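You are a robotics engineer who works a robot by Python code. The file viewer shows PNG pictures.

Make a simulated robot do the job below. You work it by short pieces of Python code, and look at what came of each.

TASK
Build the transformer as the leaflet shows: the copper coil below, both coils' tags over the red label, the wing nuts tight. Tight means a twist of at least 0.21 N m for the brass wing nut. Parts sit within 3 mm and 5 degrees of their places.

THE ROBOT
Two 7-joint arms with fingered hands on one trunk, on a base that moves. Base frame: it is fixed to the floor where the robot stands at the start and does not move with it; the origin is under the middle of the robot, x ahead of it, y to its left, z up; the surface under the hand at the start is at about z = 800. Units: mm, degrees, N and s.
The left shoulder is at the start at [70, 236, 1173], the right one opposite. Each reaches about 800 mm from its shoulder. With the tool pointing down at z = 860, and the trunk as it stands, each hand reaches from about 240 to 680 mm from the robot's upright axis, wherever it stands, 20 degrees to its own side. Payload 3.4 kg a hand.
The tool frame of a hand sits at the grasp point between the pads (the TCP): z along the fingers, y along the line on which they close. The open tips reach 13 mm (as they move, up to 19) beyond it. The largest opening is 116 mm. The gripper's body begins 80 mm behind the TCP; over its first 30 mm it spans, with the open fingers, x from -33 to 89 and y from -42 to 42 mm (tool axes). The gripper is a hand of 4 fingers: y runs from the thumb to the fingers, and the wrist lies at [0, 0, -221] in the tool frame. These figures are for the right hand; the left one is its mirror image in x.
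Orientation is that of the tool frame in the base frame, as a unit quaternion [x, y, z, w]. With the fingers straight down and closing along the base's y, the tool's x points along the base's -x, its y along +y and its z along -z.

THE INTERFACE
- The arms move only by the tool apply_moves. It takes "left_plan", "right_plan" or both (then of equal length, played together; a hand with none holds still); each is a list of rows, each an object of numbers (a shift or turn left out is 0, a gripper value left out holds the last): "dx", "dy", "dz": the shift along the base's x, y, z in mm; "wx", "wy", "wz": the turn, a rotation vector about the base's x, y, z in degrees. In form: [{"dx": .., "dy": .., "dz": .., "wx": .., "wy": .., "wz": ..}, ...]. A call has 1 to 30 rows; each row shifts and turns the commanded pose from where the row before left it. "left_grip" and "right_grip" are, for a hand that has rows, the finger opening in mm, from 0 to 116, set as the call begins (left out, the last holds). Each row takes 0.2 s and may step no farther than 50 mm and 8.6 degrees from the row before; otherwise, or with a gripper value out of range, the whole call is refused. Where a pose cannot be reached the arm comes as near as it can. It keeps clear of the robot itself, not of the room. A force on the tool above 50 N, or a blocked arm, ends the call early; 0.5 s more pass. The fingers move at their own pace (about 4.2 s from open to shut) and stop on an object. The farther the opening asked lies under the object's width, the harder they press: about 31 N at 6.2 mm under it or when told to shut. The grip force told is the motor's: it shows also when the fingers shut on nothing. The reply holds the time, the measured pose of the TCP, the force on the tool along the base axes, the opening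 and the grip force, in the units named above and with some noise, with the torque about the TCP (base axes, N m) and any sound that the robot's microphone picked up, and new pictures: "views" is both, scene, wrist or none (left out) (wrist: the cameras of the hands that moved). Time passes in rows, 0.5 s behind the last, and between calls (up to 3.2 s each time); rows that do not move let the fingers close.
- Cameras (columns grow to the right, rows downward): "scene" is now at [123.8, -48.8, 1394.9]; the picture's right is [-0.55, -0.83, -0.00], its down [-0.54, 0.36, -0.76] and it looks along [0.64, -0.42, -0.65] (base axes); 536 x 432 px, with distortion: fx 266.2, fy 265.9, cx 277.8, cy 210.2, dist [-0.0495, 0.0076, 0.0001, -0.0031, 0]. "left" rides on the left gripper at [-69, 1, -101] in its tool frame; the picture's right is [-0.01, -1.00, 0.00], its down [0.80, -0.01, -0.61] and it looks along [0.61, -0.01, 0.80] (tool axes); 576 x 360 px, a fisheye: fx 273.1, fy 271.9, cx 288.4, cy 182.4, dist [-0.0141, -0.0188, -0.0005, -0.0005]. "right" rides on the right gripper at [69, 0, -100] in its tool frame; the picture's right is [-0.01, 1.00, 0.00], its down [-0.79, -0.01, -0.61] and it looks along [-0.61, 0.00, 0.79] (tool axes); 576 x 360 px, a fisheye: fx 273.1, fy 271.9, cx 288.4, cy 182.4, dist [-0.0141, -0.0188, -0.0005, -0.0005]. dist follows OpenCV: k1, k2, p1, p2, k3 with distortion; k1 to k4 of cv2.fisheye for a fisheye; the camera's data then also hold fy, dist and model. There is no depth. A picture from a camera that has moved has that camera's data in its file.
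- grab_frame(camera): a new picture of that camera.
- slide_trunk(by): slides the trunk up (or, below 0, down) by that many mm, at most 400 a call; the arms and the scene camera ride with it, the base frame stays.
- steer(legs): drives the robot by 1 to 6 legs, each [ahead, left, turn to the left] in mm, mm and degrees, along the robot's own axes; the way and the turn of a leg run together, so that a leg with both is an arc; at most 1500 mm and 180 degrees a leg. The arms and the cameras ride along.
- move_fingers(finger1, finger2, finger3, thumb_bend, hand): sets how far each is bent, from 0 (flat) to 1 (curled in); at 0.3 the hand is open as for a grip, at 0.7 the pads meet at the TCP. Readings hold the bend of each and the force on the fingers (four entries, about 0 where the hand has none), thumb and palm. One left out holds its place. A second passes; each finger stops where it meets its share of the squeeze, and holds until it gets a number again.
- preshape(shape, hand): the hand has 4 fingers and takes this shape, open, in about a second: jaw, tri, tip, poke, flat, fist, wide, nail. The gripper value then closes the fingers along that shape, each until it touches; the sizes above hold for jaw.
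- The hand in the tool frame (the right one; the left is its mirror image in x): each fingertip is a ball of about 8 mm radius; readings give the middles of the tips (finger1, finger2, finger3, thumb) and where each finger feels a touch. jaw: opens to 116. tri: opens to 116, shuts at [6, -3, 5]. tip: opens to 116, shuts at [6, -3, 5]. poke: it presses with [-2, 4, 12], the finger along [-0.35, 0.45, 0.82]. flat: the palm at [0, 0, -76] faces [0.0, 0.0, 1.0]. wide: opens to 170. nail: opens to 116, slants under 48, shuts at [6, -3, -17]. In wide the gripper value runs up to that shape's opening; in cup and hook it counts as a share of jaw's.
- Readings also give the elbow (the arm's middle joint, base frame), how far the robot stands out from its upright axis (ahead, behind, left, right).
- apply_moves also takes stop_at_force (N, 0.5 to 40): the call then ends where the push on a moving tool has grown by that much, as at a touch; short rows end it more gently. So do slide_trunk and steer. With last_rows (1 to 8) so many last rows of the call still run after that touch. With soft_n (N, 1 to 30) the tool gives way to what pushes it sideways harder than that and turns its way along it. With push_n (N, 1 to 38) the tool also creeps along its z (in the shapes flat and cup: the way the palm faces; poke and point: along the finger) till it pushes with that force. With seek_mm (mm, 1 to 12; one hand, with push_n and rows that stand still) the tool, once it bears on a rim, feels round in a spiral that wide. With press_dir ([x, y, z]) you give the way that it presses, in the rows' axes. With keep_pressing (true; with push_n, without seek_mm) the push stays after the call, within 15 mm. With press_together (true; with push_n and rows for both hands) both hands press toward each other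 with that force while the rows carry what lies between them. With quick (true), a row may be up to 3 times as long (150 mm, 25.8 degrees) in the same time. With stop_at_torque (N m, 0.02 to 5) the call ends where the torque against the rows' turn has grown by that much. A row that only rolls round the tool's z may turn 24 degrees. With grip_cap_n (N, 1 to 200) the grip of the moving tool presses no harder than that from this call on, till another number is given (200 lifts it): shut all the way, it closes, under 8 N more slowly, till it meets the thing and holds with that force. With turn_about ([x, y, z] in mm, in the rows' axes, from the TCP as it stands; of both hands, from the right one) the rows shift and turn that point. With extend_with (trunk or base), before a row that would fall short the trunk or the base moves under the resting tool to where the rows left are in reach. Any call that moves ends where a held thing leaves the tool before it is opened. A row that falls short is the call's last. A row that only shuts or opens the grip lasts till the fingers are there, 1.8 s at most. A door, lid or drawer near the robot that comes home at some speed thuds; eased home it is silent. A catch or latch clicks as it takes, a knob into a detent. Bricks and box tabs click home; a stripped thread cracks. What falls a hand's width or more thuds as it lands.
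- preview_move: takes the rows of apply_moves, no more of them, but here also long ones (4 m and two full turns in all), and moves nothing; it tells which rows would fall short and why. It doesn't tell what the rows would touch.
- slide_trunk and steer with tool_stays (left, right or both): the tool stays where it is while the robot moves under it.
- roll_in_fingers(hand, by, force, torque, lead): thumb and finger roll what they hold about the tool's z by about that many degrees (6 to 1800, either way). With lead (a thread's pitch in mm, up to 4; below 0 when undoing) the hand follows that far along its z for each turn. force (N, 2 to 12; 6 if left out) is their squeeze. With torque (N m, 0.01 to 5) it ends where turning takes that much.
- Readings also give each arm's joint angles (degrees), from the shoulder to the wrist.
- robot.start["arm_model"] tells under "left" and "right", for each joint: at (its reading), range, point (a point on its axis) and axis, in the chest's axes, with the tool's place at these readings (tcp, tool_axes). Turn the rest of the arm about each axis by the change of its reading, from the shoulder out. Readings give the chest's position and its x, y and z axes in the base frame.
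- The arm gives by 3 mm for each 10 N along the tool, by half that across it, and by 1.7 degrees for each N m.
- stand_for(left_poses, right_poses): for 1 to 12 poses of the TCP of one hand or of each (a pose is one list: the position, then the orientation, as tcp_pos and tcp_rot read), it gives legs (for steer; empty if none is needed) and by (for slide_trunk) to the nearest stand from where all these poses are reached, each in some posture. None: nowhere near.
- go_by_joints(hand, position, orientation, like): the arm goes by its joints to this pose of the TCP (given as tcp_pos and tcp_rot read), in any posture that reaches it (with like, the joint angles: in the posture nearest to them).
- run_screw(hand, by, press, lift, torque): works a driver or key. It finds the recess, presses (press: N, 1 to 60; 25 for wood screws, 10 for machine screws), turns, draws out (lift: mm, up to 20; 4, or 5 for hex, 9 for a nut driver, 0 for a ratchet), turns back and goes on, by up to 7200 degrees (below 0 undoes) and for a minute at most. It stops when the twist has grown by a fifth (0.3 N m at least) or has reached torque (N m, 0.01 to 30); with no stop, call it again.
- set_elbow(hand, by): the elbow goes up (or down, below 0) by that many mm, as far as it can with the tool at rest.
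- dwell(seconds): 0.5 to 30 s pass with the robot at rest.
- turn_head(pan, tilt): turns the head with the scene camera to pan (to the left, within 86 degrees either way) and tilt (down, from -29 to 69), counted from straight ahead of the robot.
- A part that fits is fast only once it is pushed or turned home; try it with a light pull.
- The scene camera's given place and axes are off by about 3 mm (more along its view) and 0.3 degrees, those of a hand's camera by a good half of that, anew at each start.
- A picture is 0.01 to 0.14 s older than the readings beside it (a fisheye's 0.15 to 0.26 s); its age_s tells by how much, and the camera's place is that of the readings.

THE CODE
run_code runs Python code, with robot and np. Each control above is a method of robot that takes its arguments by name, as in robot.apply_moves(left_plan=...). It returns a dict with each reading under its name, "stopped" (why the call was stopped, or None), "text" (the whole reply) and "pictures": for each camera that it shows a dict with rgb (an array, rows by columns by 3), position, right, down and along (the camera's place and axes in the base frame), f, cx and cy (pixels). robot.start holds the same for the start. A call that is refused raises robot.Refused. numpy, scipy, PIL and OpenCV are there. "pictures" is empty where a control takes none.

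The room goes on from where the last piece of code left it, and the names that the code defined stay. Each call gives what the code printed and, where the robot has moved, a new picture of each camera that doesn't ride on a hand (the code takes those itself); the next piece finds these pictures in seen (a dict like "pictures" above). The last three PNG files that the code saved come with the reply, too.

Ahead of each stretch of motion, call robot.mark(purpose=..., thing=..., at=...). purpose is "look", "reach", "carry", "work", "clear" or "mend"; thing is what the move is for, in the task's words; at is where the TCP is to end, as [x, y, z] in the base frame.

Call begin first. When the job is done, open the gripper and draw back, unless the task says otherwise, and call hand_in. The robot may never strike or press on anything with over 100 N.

Request:
begin()

```text
The code runs in /workdir/runs/start0.
clock: 0.0
left_tcp_pos: [515.7, -4.9, 1072.7]
left_tcp_rot: [0.0, 1.0, 0.001, -0.001]
left_force: [-0.4, 0.2, 0.2]
left_torque: [-0.02, 0.0, 0.0]
left_gripper_width: 115.7
left_grasp_force: 0.0
left_shape: jaw
left_bend: [0.3, 0.3, 0.3, 0.3]
left_finger forces: [0.0, 0.0, 0.1, 0.1, 0.0, 0.0]
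left_fingertips: [[-18.8, 66.1, 4.8], [18.9, 66.2, 4.4], [18.7, -66.6, 5.3], [-19.3, -66.1, 5.6]]
left_joint angles: [97.6, 5.5, -77.6, 64.4, -88.7, 105.1, -30.1]
left_elbow: [343.0, 234.2, 1216.7]
right_tcp_pos: [274.3, -387.5, 1077.6]
right_tcp_rot: [0.0, 1.0, 0.0, -0.001]
right_force: [0.1, -0.5, -0.3]
right_torque: [0.01, 0.0, -0.01]
right_gripper_width: 115.7
right_grasp_force: 0.0
right_shape: jaw
right_bend: [0.3, 0.3, 0.3, 0.3]
right_finger forces: [0.0, 0.0, 0.1, 0.0, 0.1, 0.0]
right_fingertips: [[19.3, 65.9, 5.2], [-18.8, 66.1, 5.4], [-19.2, -65.8, 4.9], [19.5, -65.8, 5.1]]
right_joint angles: [45.3, 127.7, -30.2, 133.6, -57.2, 86.9, 108.9]
right_elbow: [-21.6, -459.4, 1298.7]
trunk travel left (down, up): [-680.0, 260.0]
robot x, y, heading: [-1.1, -2.2, -0.2]
stands out: [611.0, 263.0, 303.0, 537.0]
chest position: [2.1, -2.1, 1173.0]
chest axes: [[1.0, 0.0, -0.002], [0.0, 1.0, 0.0014], [0.002, -0.0014, 1.0]]
head pan, tilt: [-33.4, 40.0]
at 0 s; pictures: scene
```

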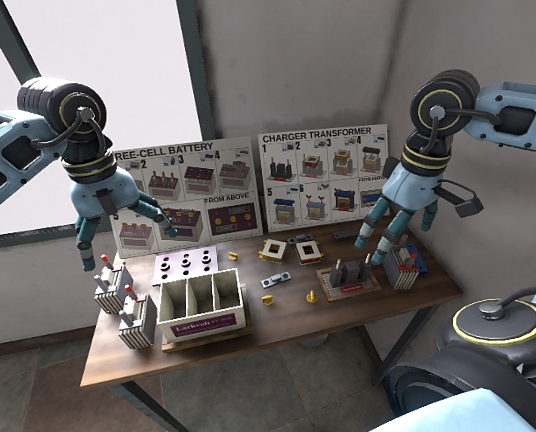

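```python
from PIL import Image
import cv2
print(robot.start.keys())
def save(p,name,box=None,s=1):
    im=Image.fromarray(np.asarray(p['rgb']).astype(np.uint8))
    if box: im=im.crop(box)
    if s!=1: im=im.resize((int(im.width*s),int(im.height*s)),Image.LANCZOS)
    im.save(name)
r=robot.grab_frame(camera='scene'); print(r.keys()); 
p=r['pictures']['scene']; print({k:v for k,v in p.items() if k!='rgb'})
S0=p
save(p,'a.png',(240,110,440,330),5)
L0=robot.grab_frame(camera='left')['pictures']['left']; R0=robot.grab_frame(camera='right')['pictures']['right']
save(L0,'l.png',None,2);save(R0,'r.png',None,2)
print({k:v for k,v in R0.items() if k!='rgb'})
print(robot.start['arm_model'])
```

```text
dict_keys(['stopped', 'text', 'clock', 'left_tcp_pos', 'left_tcp_rot', 'left_force', 'left_torque', 'left_gripper_width', 'left_grasp_force', 'left_shape', 'left_bend', 'left_finger forces', 'left_fingertips', 'left_joint angles', 'left_elbow', 'right_tcp_pos', 'right_tcp_rot', 'right_force', 'right_torque', 'right_gripper_width', 'right_grasp_force', 'right_shape', 'right_bend', 'right_finger forces', 'right_fingertips', 'right_joint angles', 'right_elbow', 'trunk travel left (down, up)', 'robot x, y, heading', 'stands out', 'chest position', 'chest axes', 'head pan, tilt', 'pictures', 'arm_model'])
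dict_keys(['stopped', 'text', 'taken', 'pictures'])
{'position': array([ 123.8,  -48.8, 1394.9]), 'right': array([-5.503e-01, -8.350e-01, -1.000e-04]), 'down': array([-0.5387,  0.3551, -0.764 ]), 'along': array([ 0.6379, -0.4204, -0.6452]), 'f': 266.2, 'cx': 277.8, 'cy': 210.2, 'fy': 265.9, 'dist': array([-0.0495,  0.0076,  0.0001, -0.0031,  0.    ]), 'model': 'radial', 'age_s': 0.022}
{'position': array([ 204.6, -387.8, 1176.3]), 'right': array([8.e-03, 1.e+00, 3.e-04]), 'down': array([ 0.7951, -0.0066,  0.6065]), 'along': array([ 0.6065, -0.0047, -0.7951]), 'f': 273.1, 'cx': 288.4, 'cy': 182.4, 'fy': 271.9, 'dist': array([-0.0141, -0.0188, -0.0005, -0.0005]), 'model': 'fisheye', 'age_s': 0.191}
{'left': {'at': [97.63, 5.5, -77.56, 64.42, -88.75, 105.06, -30.09], 'range': [[-66.0, 170.0], [-23.0, 147.0], [-147.0, 147.0], [2.0, 144.0], [-164.0, 164.0], [-115.0, 115.0], [-172.0, 172.0]], 'point': [[67.6, 170.9, 0.0], [67.6, 237.8, -0.1], [148.5, 245.7, 10.9], [339.2, 236.2, 43.1], [410.8, 169.6, 69.3], [510.6, -2.8, 123.5], [510.7, -2.9, 68.5]], 'axis': [[0.0, -1.0, 0.0014], [-0.1348, 0.0014, 0.9909], [-0.9863, -0.096, -0.1341], [0.1521, -0.2157, -0.9645], [-0.4833, 0.835, -0.263], [0.8653, 0.5013, 0.0017], [-0.0031, 0.002, 1.0]], 'slides': [False, False, False, False, False, False, False], 'tcp': [511.3, -3.2, -97.9], 'tool_axes': [[-1.0, 0.0, -0.0031], [0.0, 1.0, -0.002], [0.0031, -0.002, -1.0]]}, 'right': {'at': [45.31, 127.67, -30.19, 133.6, -57.19, 86.86, 108.85], 'range': [[-66.0, 170.0], [-23.0, 147.0], [-147.0, 147.0], [2.0, 144.0], [-164.0, 164.0], [-115.0, 115.0], [-172.0, 172.0]], 'point': [[67.6, -167.5, 0.5], [67.6, -234.4, 0.6], [31.9, -299.3, 35.9], [-25.9, -459.5, 127.8], [74.4, -450.6, 138.3], [269.4, -383.9, 127.4], [269.5, -384.0, 72.4]], 'axis': [[0.0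, -1.0, 0.0014], [-0.7018, -0.001, -0.7123], [-0.4353, -0.7909, 0.4301], [-0.1344, 0.5294, 0.8376], [0.9448, 0.3232, -0.0527], [-0.3238, 0.9461, -0.003], [0.0029, -0.0022, -1.0]], 'slides': [False, False, False, False, False, False, False], 'tcp': [270.0, -384.4, -94.0], 'tool_axes': [[-1.0, -0.0008, -0.0029], [-0.0008, 1.0, -0.0022], [0.0029, -0.0022, -1.0]]}}
at 0 s; pictures: a.png, l.png, r.png
```

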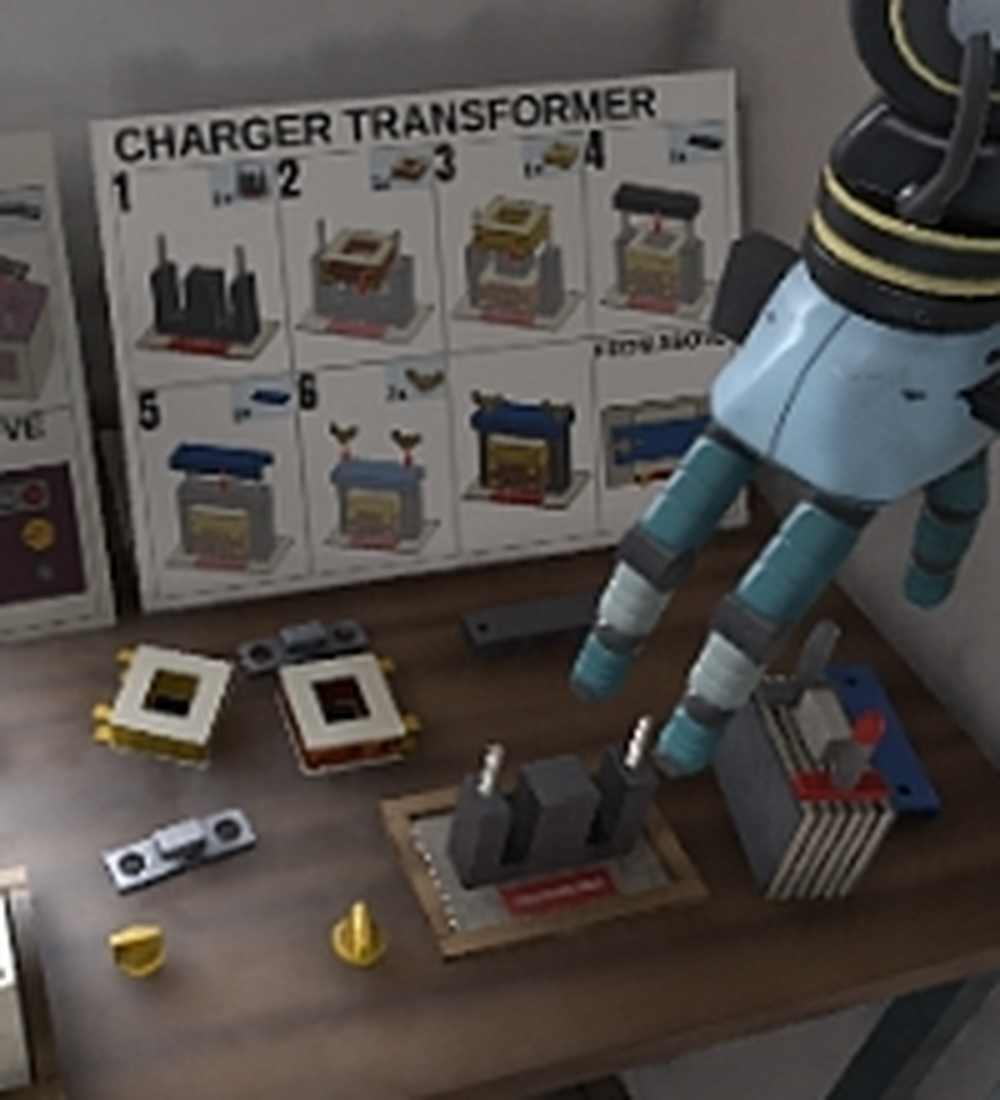

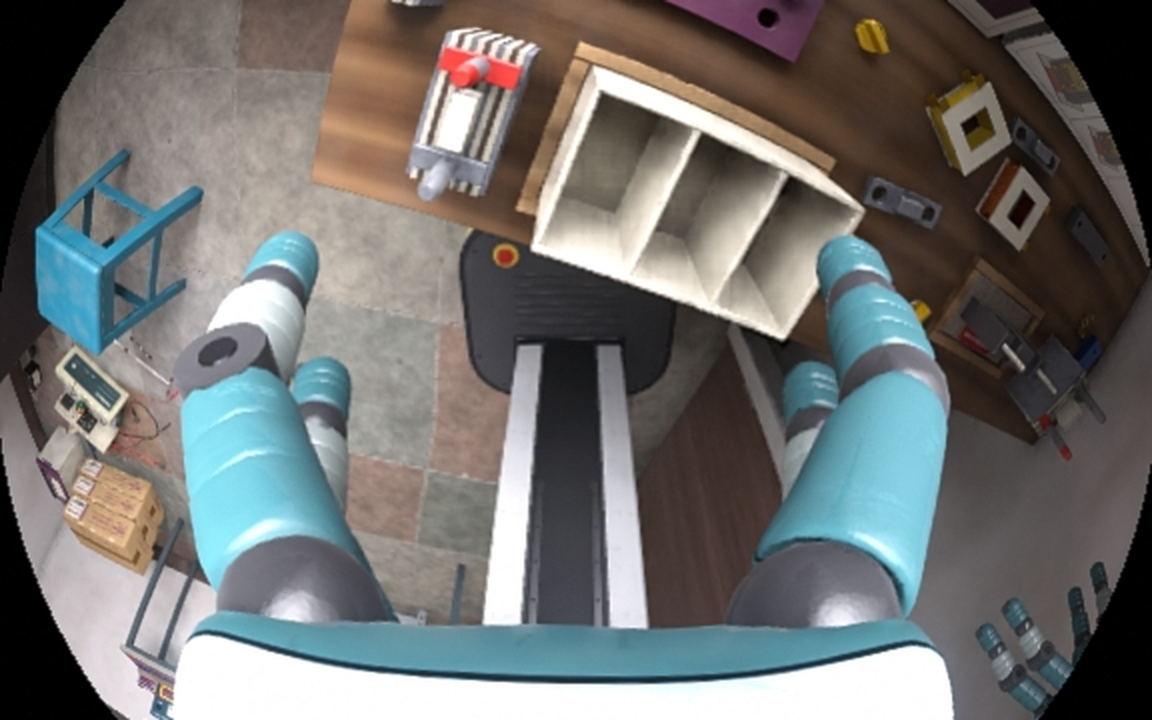

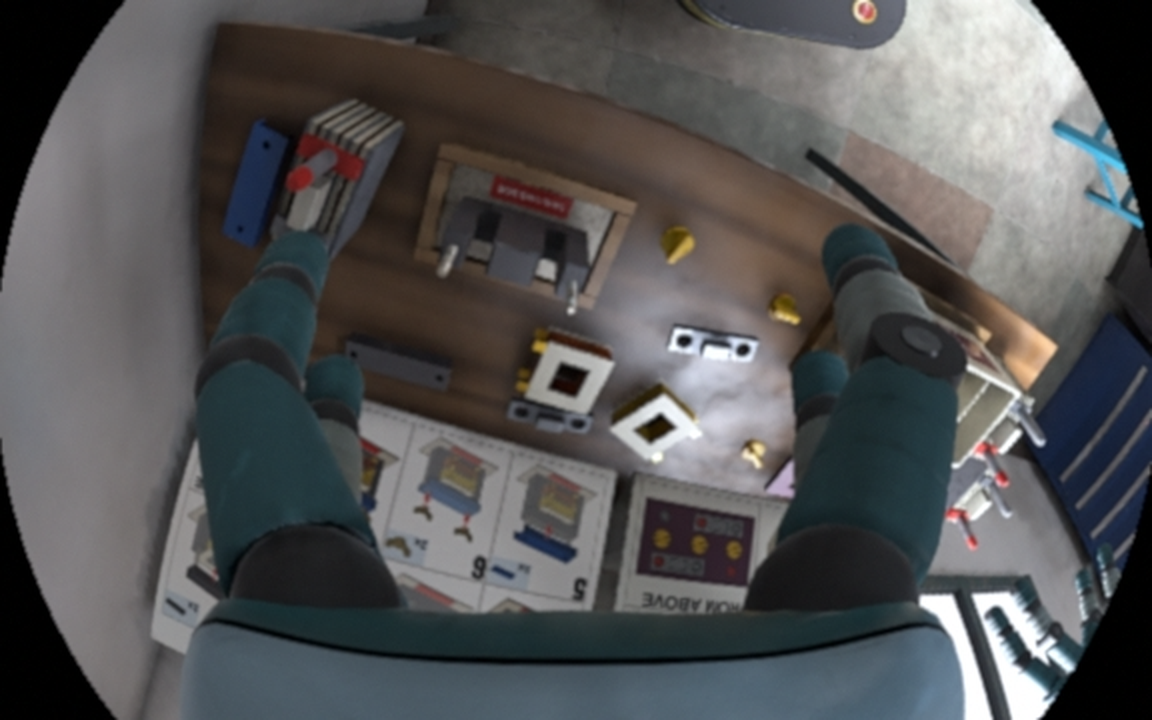

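```python
from scipy.spatial.transform import Rotation as Rot
def KD(p):
    return np.array([[p['f'],0,p['cx']],[0,p.get('fy',p['f']),p['cy']],[0,0,1.]]),np.array(p['dist'],float)
def Rc(p): return np.array([p['right'],p['down'],p['along']],float)
def proj(p,X):
    X=np.asarray(X,float); sh=X.shape[:-1]
    c=(X.reshape(-1,3)-p['position'])@Rc(p).T
    K,D=KD(p)
    if p['model']=='fisheye':
        r=np.hypot(c[:,0],c[:,1]); th=np.arctan2(r,c[:,2])
        td=th*(1+D[0]*th**2+D[1]*th**4+D[2]*th**6+D[3]*th**8)
        u=c[:,0]/np.maximum(r,1e-9)*td; v=c[:,1]/np.maximum(r,1e-9)*td
    else:
        x=c[:,0]/c[:,2];y=c[:,1]/c[:,2];r2=x*x+y*y
        k=1+D[0]*r2+D[1]*r2**2+D[4]*r2**3
        u=x*k+2*D[2]*x*y+D[3]*(r2+2*x*x); v=y*k+D[2]*(r2+2*y*y)+2*D[3]*x*y
    return np.stack([u*K[0,0]+K[0,2],v*K[1,1]+K[1,2]],-1).reshape(sh+(2,))
def ray(p,uv):
    K,D=KD(p); a=np.array(uv,float).reshape(1,1,2)
    if p['model']=='fisheye':
        x=(uv[0]-K[0,2])/K[0,0]; y=(uv[1]-K[1,2])/K[1,1]; td=np.hypot(x,y); th=td
        for i in range(30): th=td/(1+D[0]*th**2+D[1]*th**4+D[2]*th**6+D[3]*th**8)
        d=np.array([x/max(td,1e-9)*np.sin(th),y/max(td,1e-9)*np.sin(th),np.cos(th)])
    else:
        n=cv2.undistortPoints(a,K,D)[0,0]; d=np.array([n[0],n[1],1.])
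    d=d@Rc(p); return d/np.linalg.norm(d)
def onz(p,uv,z):
    d=ray(p,uv); return p['position']+d*(z-p['position'][2])/d[2]
def tri(*obs):
    A=np.zeros((3,3));b=np.zeros(3)
    for p,uv in obs:
        d=ray(p,uv);M=np.eye(3)-np.outer(d,d);A+=M;b+=M@p['position']
    X=np.linalg.solve(A,b)
    return X,[np.round(proj(p,X)-uv,1) for p,uv in obs]
def avg(cam,n=8):
    ps=[robot.grab_frame(camera=cam)['pictures'][cam] for i in range(n)]
    p=dict(ps[-1]); p['rgb']=np.mean([q['rgb'] for q in ps],0)
    for k in ['position','right','down','along']: p[k]=np.mean([q[k] for q in ps],0)
    return p
def ortho(p,z,x0,x1,y0,y1,s=2,name=None,grid=50,gam=1):
    xs=np.arange(x1,x0,-1/s);ys=np.arange(y1,y0,-1/s)
    X=np.stack(np.broadcast_arrays(xs[:,None],ys[None,:],z),-1)
    uv=proj(p,X).astype(np.float32)
    im=cv2.remap(np.asarray(p['rgb'],np.float32),uv[...,0],uv[...,1],cv2.INTER_CUBIC)
    im=(255*(np.clip(im,0,255)/255)**gam).astype(np.uint8).copy()
    if grid:
        for x in range(int(np.ceil(x0/grid)*grid),int(x1)+1,grid):
            cv2.putText(im,str(x),(2,int((x1-x)*s)+4),0,.4,(0,255,0),1)
            for y in range(int(np.ceil(y0/grid)*grid),int(y1)+1,grid):
                cv2.drawMarker(im,(int(round((y1-y)*s)),int(round((x1-x)*s))),(0,255,0),cv2.MARKER_CROSS,7,1)
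        for y in range(int(np.ceil(y0/grid)*grid),int(y1)+1,grid):
            cv2.putText(im,str(y),(int((y1-y)*s)-15,12),0,.4,(0,255,0),1)
    if name: Image.fromarray(im).save(name)
    return im
def crop(p,name,box,s,gam=1,tick=10):
    im=np.asarray(p['rgb'],np.float32)
    x0,y0,x1,y1=box
    im=cv2.resize(im[y0:y1,x0:x1],None,fx=s,fy=s,interpolation=cv2.INTER_CUBIC)
    im=(255*(np.clip(im,0,255)/255)**gam).astype(np.uint8).copy()
    if tick:
        for x in range(-(-x0//tick)*tick,x1,tick):
            u=int((x-x0+.5)*s); cv2.line(im,(u,0),(u,6),(0,255,0)); cv2.putText(im,str(x),(u-10,17),0,.35,(0,255,0))
        for y in range(-(-y0//tick)*tick,y1,tick):
            u=int((y-y0+.5)*s); cv2.line(im,(0,u),(6,u),(0,255,0)); cv2.putText(im,str(y),(8,u+4),0,.35,(0,255,0))
    if name: Image.fromarray(im).save(name)
    return im
S0=avg('scene');L0=avg('left');R0=avg('right')
ortho(R0,800,150,700,-700,-100,2,'a.png',gam=.7)
ortho(S0,800,150,700,-700,-100,2,'b.png',gam=.7)
crop(L0,'c.png',(440,20,576,240),5,gam=.6)
```

```text
at 0 s; pictures: a.png, b.png, c.png
```

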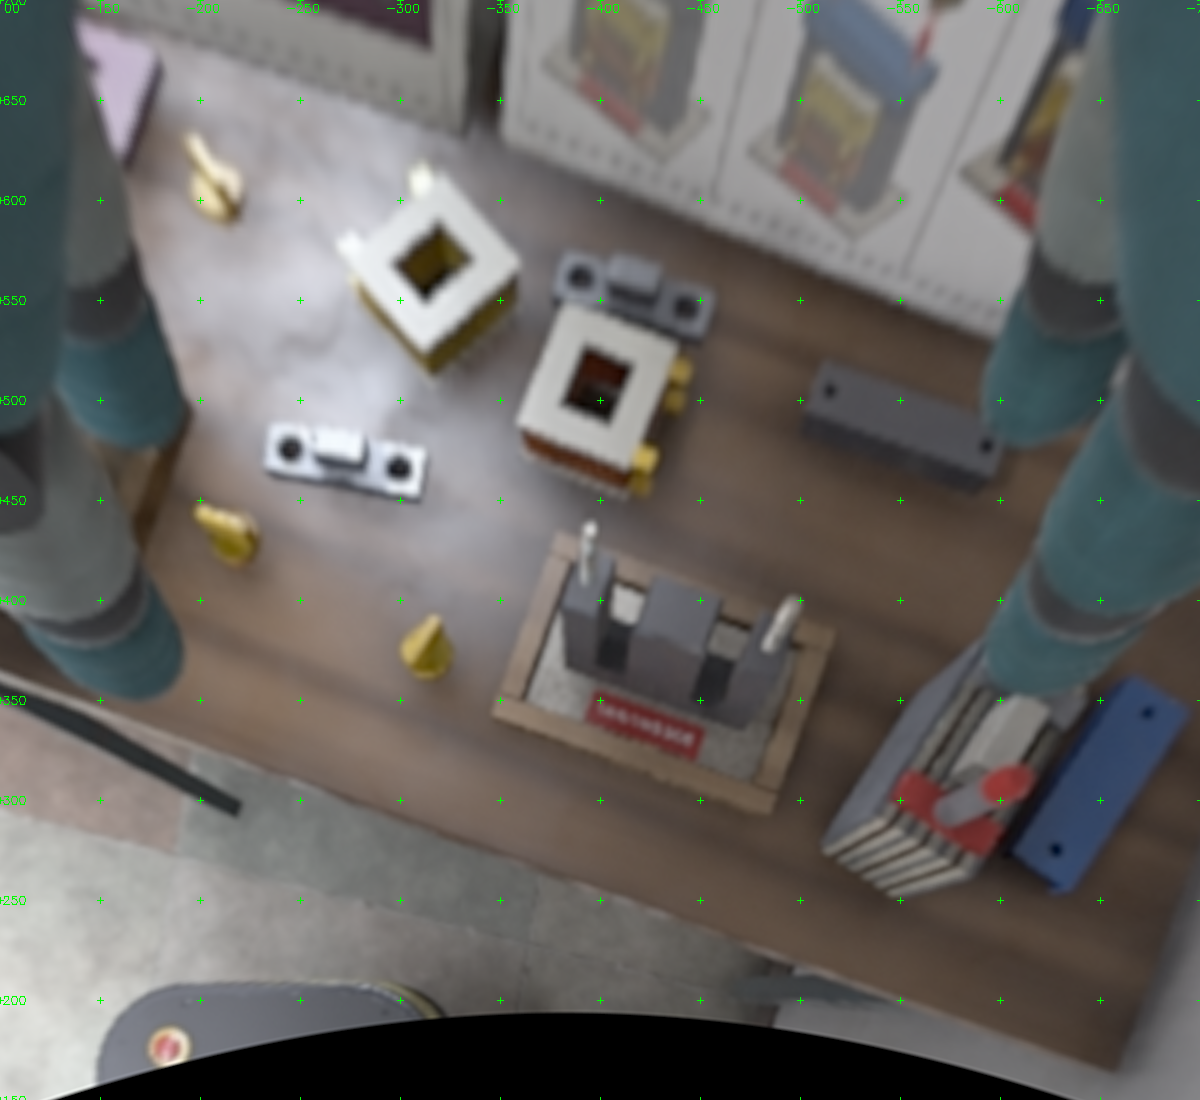

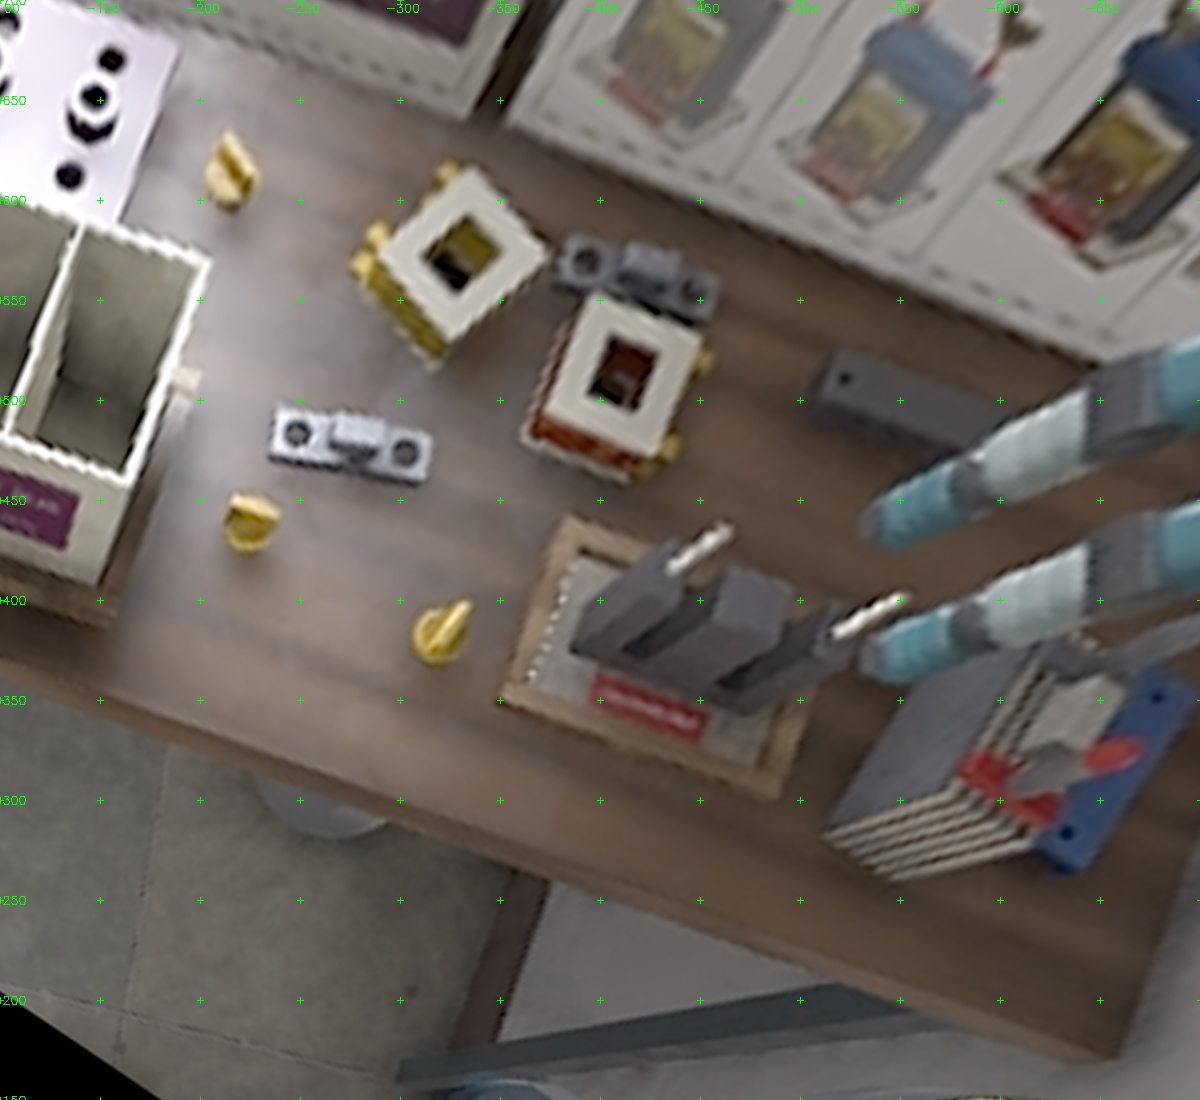

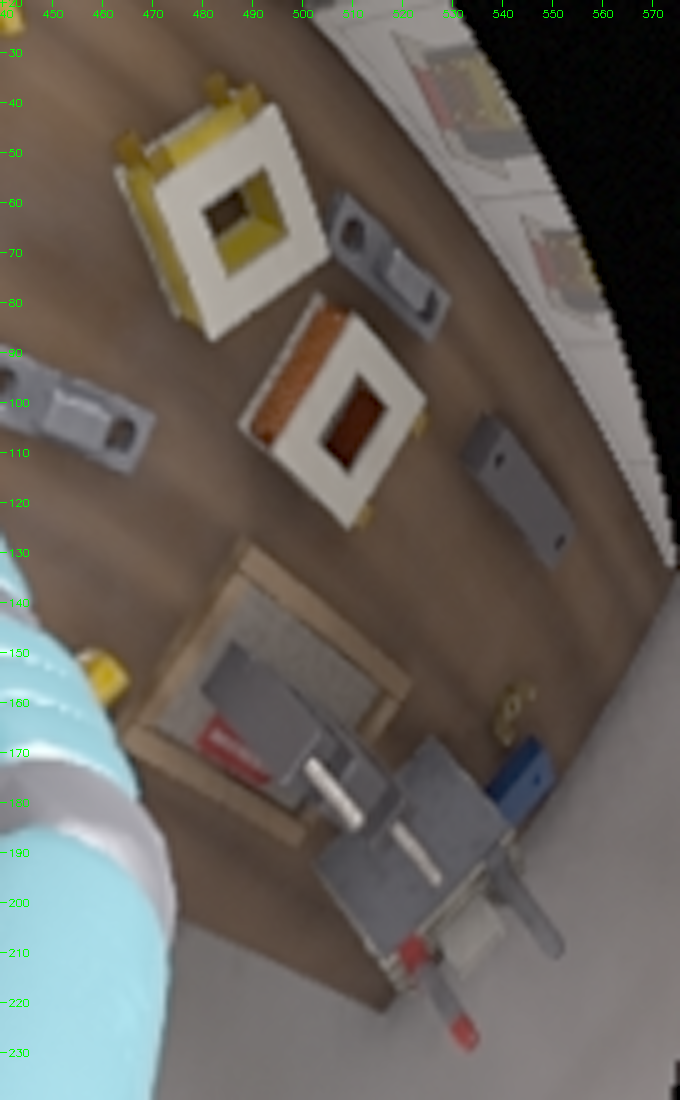

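```python
crop(S0,'a.png',(80,220,280,400),6,gam=.7)
crop(S0,'b.png',(255,120,395,240),9,gam=.7)
crop(S0,'c.png',(310,205,470,325),8,gam=.6)
```

```text
at 0 s; pictures: a.png, b.png, c.png
```

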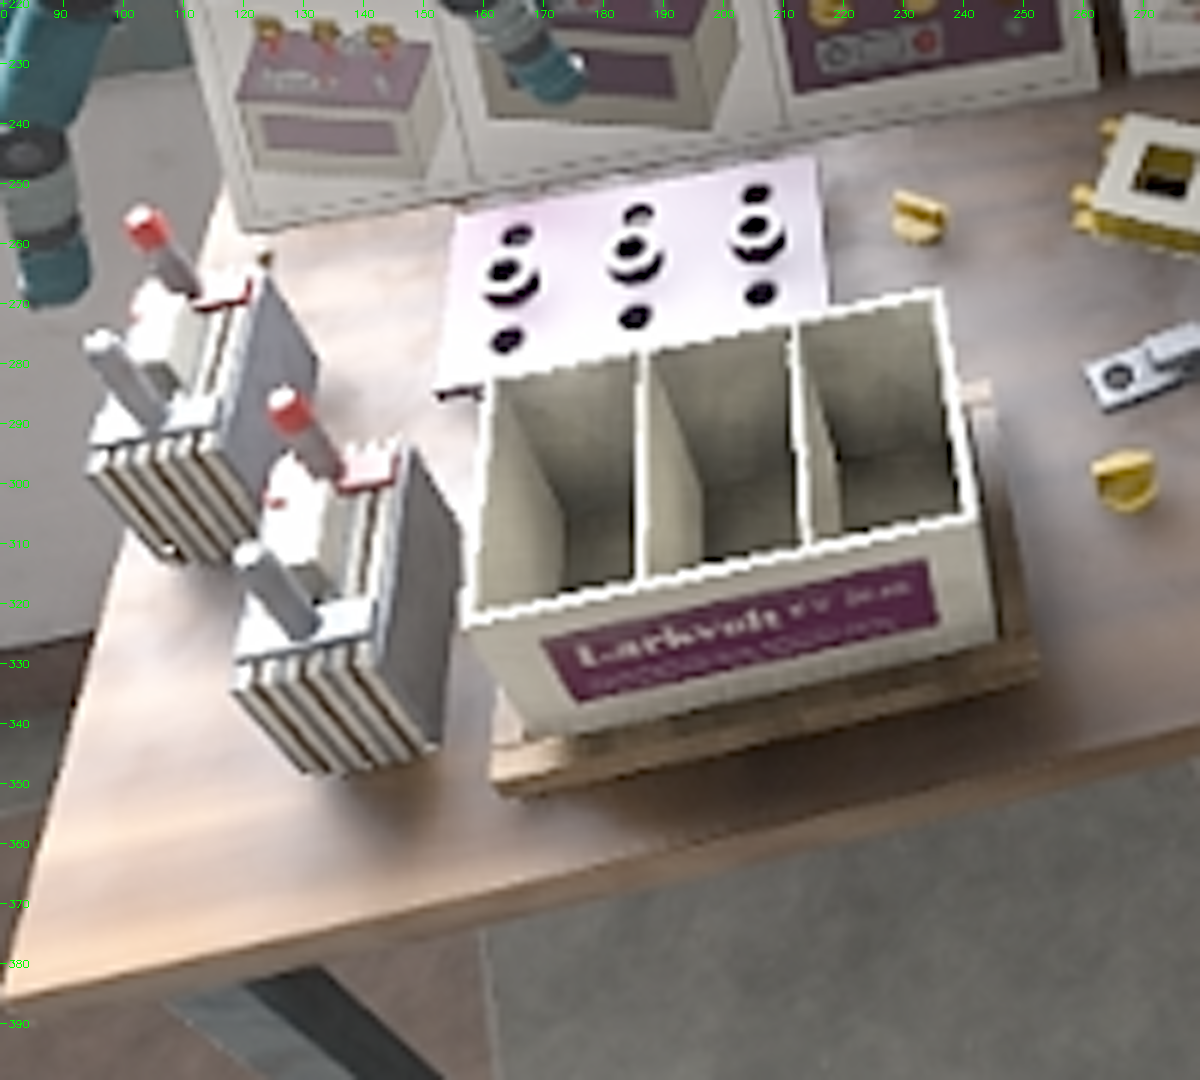

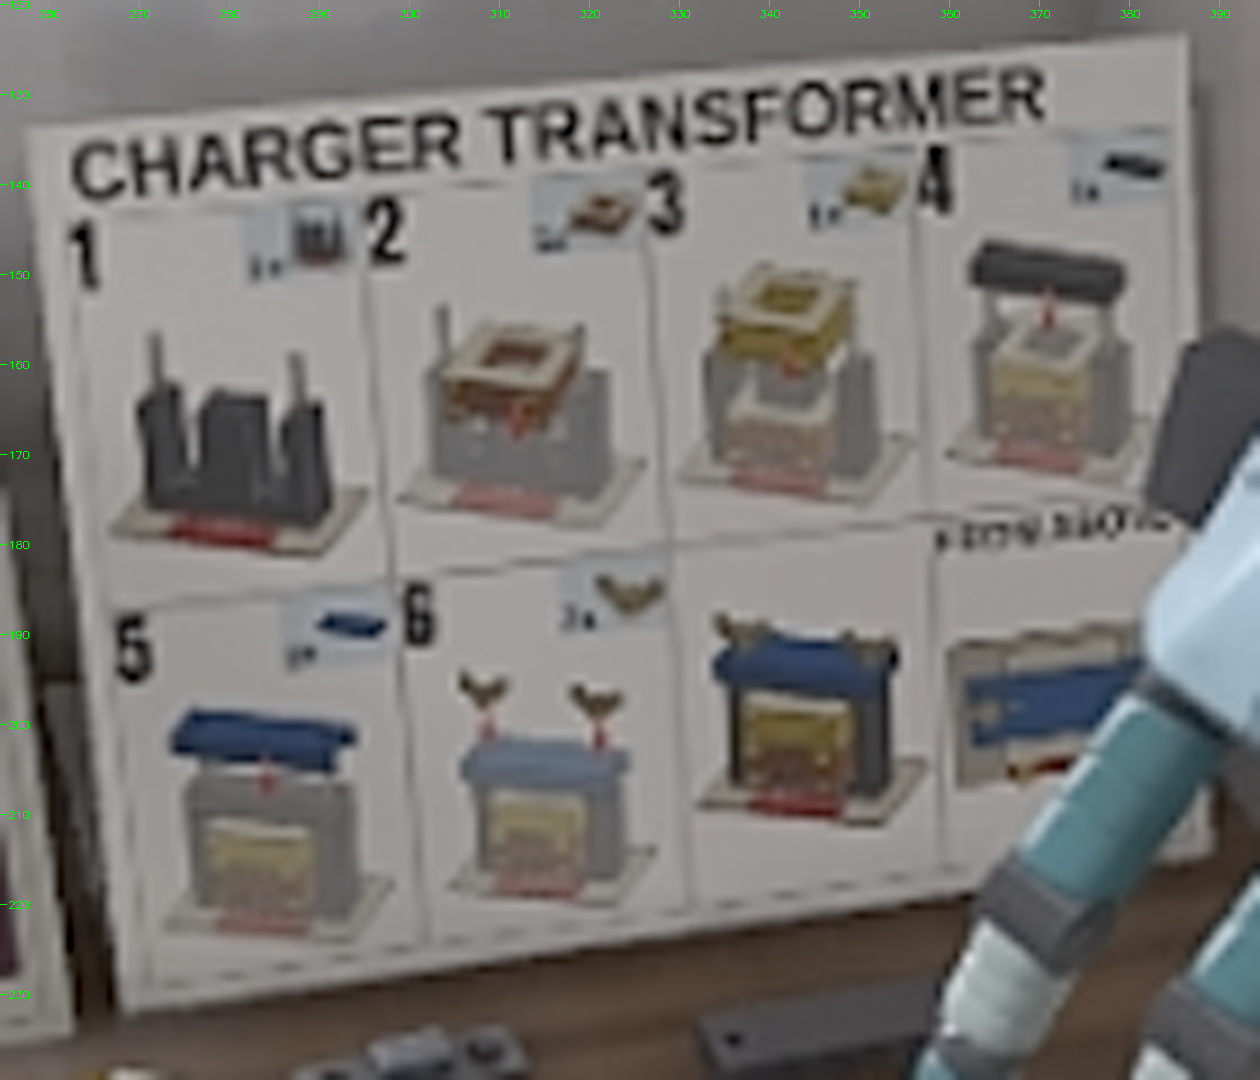

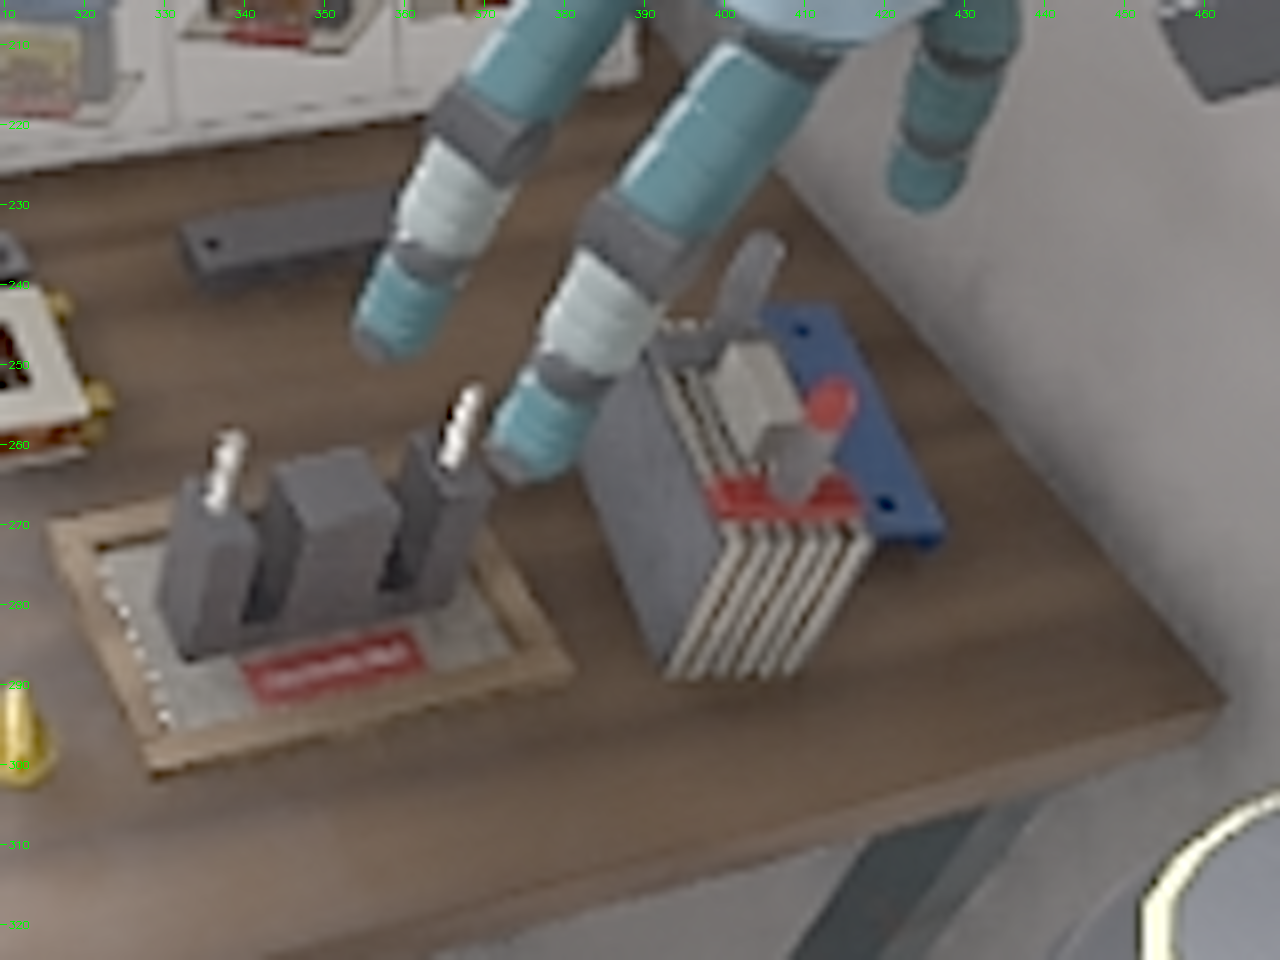

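```python
print(onz(S0,(123.5,262.5),810), onz(L0,(542,160),805))
crop(R0,'a.png',(195,60,335,170),9,gam=.7)
crop(R0,'b.png',(245,150,365,240),10,gam=.8)
crop(S0,'c.png',(250,225,340,275),14,gam=.8)
```

```text
[749.61941702  54.17065412 810.        ] [ 376.29123504 -612.05987524  805.        ]
at 0 s; pictures: a.png, b.png, c.png
```

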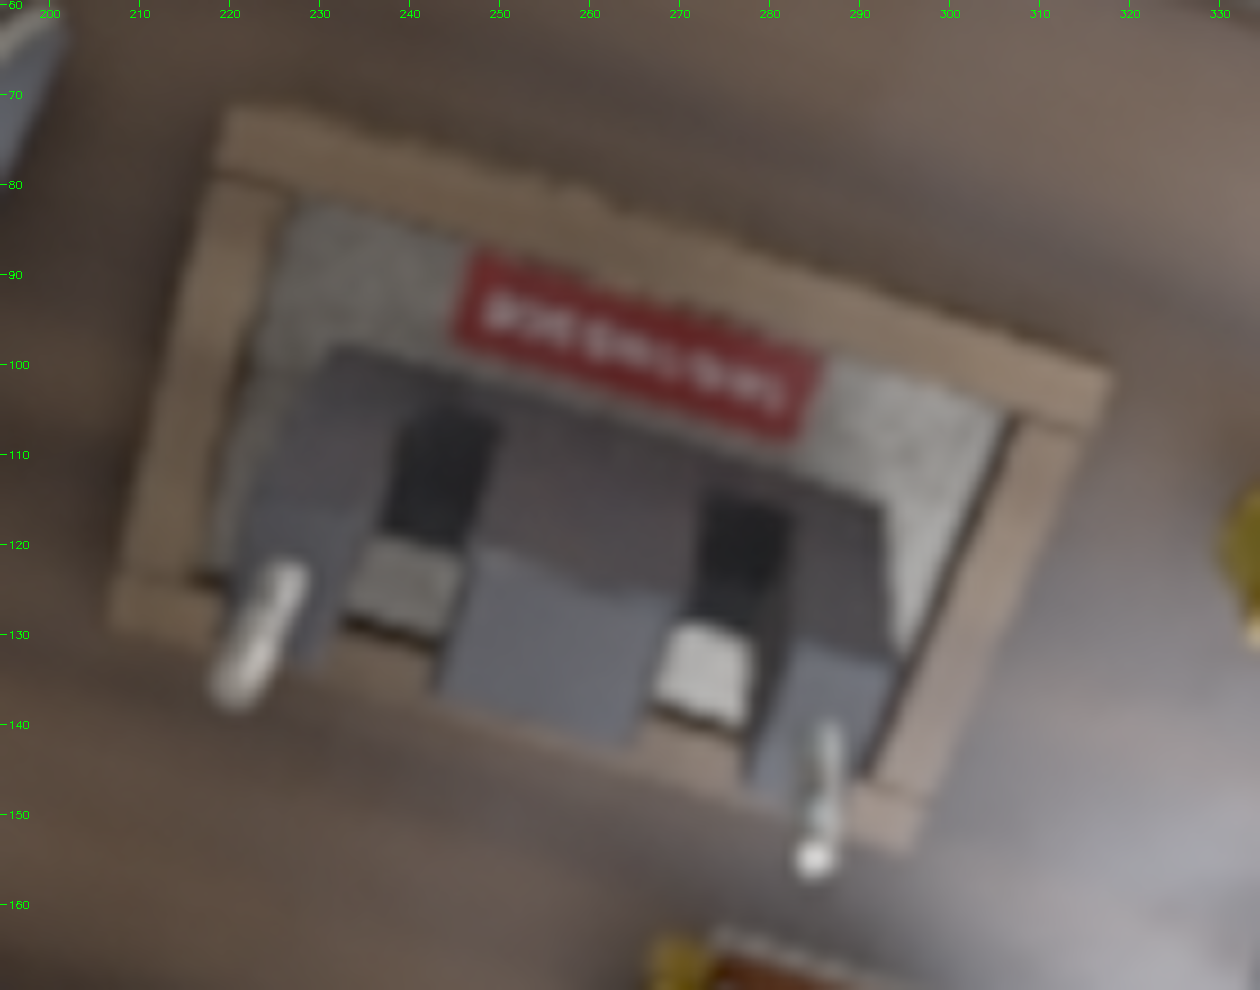

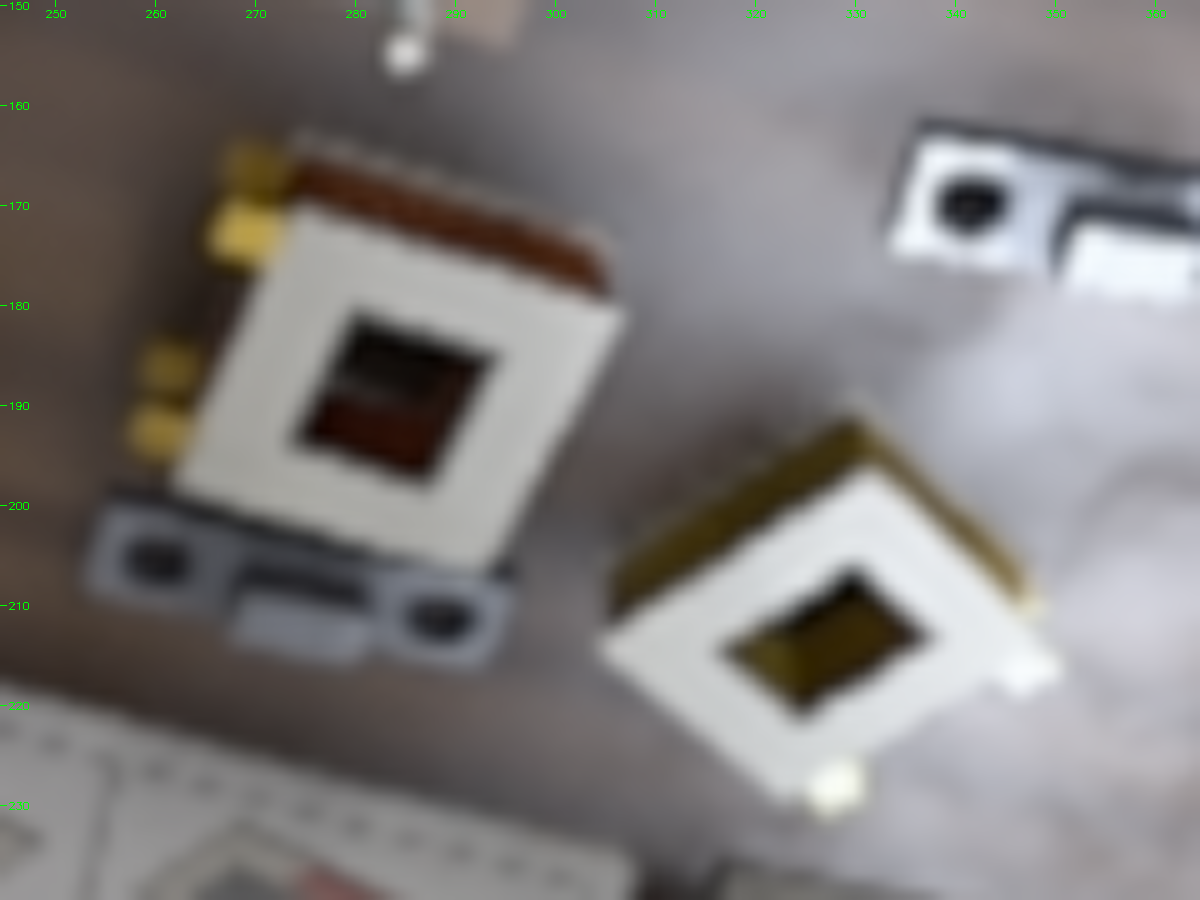

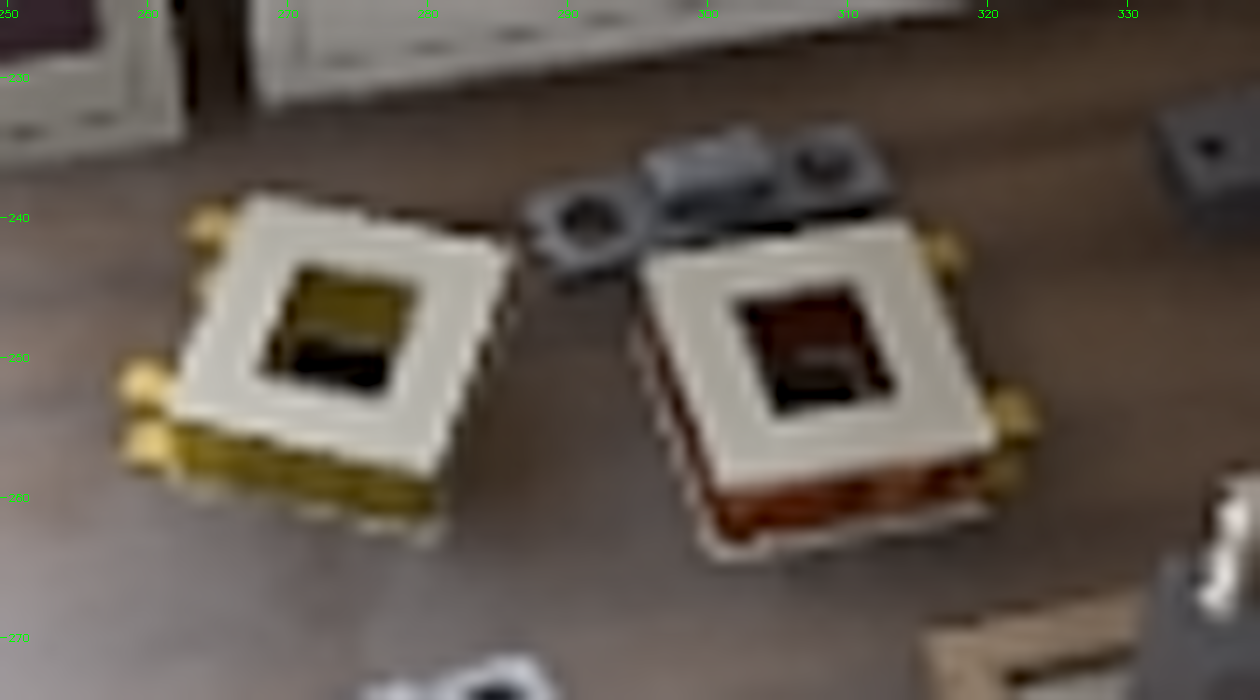

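```python
np.set_printoptions(precision=1,suppress=True,linewidth=160)
def px(x0,y0,s): return lambda X,Y:np.array([x0+X/s-.5,y0+Y/s-.5])
ra=px(195,60,9); rb=px(245,150,10); sc=px(250,225,14); s2=px(310,205,8); lc=px(440,20,5)
pts={
'cu_nl':[(R0,rb(628,308)),(S0,sc(722,485)),(L0,lc(272,446))],
'cu_nr':[(R0,rb(290,205)),(S0,sc(1000,447)),(L0,lc(348,528))],
'cu_fr':[(R0,rb(168,488)),(S0,sc(908,220)),(L0,lc(426,400))],
'cu_fl':[(R0,rb(490,572)),(S0,sc(638,257)),(L0,lc(353,313))],
'ye_n':[(R0,rb(872,464)),(S0,sc(432,474)),(L0,lc(210,340))],
'ye_r':[(R0,rb(598,648)),(S0,sc(515,248)),(L0,lc(331,257))],
'ye_f':[(R0,rb(785,808)),(S0,sc(250,190)),(L0,lc(275,103))],
'ye_l':[(S0,sc(165,414)),(L0,lc(154,180))],
'studL':[(R0,ra(814,858)),(S0,s2(232,437)),(L0,lc(357,823))],
'studR':[(R0,ra(232,688)),(S0,s2(471,393)),(L0,lc(437,880))],
'studLb':[(R0,ra(828,735)),(S0,s2(217,505)),(L0,lc(312,765))],
'studRb':[(R0,ra(285,580)),(S0,s2(451,463)),(L0,lc(397,826))],
'fr_nl':[(R0,ra(1113,372)),(S0,s2(150,772)),(L0,lc(125,742))],
'fr_fl':[(R0,ra(912,853)),(S0,s2(47,523)),(L0,lc(250,545))],
'fr_nr':[(R0,ra(228,103)),(S0,s2(575,665))],
'link_h1':[(R0,rb(440,620)),(S0,sc(588,218)),(L0,lc(352,232))],
'link_h2':[(R0,rb(157,561)),(S0,sc(824,165))],
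}
P={}
for k,o in pts.items():
    X,e=tri(*o);P[k]=X;print(k,X,e, tri(o[0],o[-1])[0])
```

```text
cu_nl [ 476.5 -358.7  820. ] [array([0., 2.]), array([0.4, 1.9]), array([ 1.1, -0.2])] [ 474.7 -358.8  817. ]
cu_nr [ 453.1 -411.8  821.8] [array([1. , 1.6]), array([1. , 1.3]), array([ 0.8, -0.6])] [ 451.  -413.   819.6]
cu_fr [ 511.2 -435.4  822.6] [array([0.8, 1.2]), array([0.8, 1.1]), array([ 0.7, -0.6])] [ 509.5 -436.5  820.8]
cu_fl [ 533.3 -380.8  821.8] [array([0.3, 1.8]), array([0.6, 1.6]), array([ 0.8, -0.5])] [ 531.6 -381.4  819.2]
ye_n [ 509.4 -314.1  821.1] [array([0.7, 1.7]), array([0.8, 1.6]), array([ 1. , -0.8])] [ 507.3 -315.   818.4]
ye_r [ 550.1 -361.1  822.9] [array([0.3, 1.3]), array([0.5, 1.2]), array([ 0.7, -0.5])] [ 548.7 -361.7  821. ]
ye_f [ 595.  -323.5  821.8] [array([0.3, 1.1]), array([0.3, 1.4]), array([ 1.2, -0.5])] [ 593.8 -323.6  819.5]
ye_l [ 555.2 -276.9  822.1] [array([-0.3,  0.7]), array([ 1.3, -0. ])] [ 555.2 -276.9  822.1]
studL [ 377.1 -391.2  900.2] [array([1.7, 2.3]), array([1.3, 1.8]), array([ 1.3, -0.8])] [ 374.2 -392.5  898.1]
studR [ 349.7 -465.5  900. ] [array([2.2, 2.2]), array([1.7, 1.3]), array([ 0.9, -0.7])] [ 346.9 -467.6  898.2]
studLb [ 377.2 -390.7  867.5] [array([0.7, 2.7]), array([0.9, 1.9]), array([ 1. , -0.3])] [ 374.7 -391.6  864.9]
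studRb [ 349.7 -465.9  866.7] [array([1.4, 1.9]), array([1.3, 1.2]), array([ 0.7, -0.4])] [ 347.4 -467.6  864.9]
fr_nl [ 343.5 -345.1  807.2] [array([0.8, 2.5]), array([1.3, 1.4]), array([ 0.3, -0.4])] [ 340.9 -346.4  804.9]
fr_fl [ 433.2 -376.4  807.2] [array([0.8, 1.7]), array([0.7, 1.8]), array([ 1.4, -0.5])] [ 431.  -377.1  804.2]
fr_nr [ 294.5 -481.9  810.7] [array([0.6, 3. ]), array([1.4, 1.3])] [ 294.5 -481.9  810.7]
link_h1 [ 561.  -389.2  804.4] [array([0.6, 1.5]), array([0.8, 1.5]), array([ 0.9, -0.7])] [ 559.1 -390.2  801.8]
link_h2 [ 550.7 -444.3  799.7] [array([-0.5,  1.8]), array([0.2, 1.1])] [ 550.7 -444.3  799.7]
at 0 s; pictures: none, as the robot has not moved
```

```python
crop(R0,'a.png',(60,0,260,190),6,gam=.6)
crop(S0,'b.png',(330,240,536,432),5,gam=.6)
print('table corner',tri((R0,(109.5,11.5)),(S0,s2(1226,697))))
print('edge',onz(S0,s2(780,180),798), onz(S0,s2(660,30),798), onz(L0,lc(678,590),798),onz(L0,lc(385,1008),798))
print('left corner',onz(S0,(80.5,385),798),onz(S0,(116,250),798))
pv=robot.preview_move(right_plan=[dict(dx=200,dy=0,dz=-150,wz=-23),dict(dz=-100)])
print(pv)
```

```text
table corner (array([ 168.5, -641.4,  818.6]), [array([0.9, 0.8]), array([1.1, 0.1])])
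edge [ 409.1 -744.9  798. ] [ 499.6 -782.4  798. ] [ 458.1 -779.2  798. ] [ 165.5 -656.1  798. ]
left corner [477.5 188.2 798. ] [825.6  67.  798. ]
{'stopped': None, 'text': 'every row is in reach\nright fingertips at the last pose, as now bent (base frame): [[481.0, -318.0, 823.0], [516.0, -333.0, 823.0], [465.0, -455.0, 823.0], [430.0, -440.0, 823.0]]', 'every row is in reach': '', 'right fingertips at the last pose, as now bent (base frame)': [[481.0, -318.0, 823.0], [516.0, -333.0, 823.0], [465.0, -455.0, 823.0], [430.0, -440.0, 823.0]], 'pictures': {}}
at 0 s; pictures: scene, a.png, b.png
```

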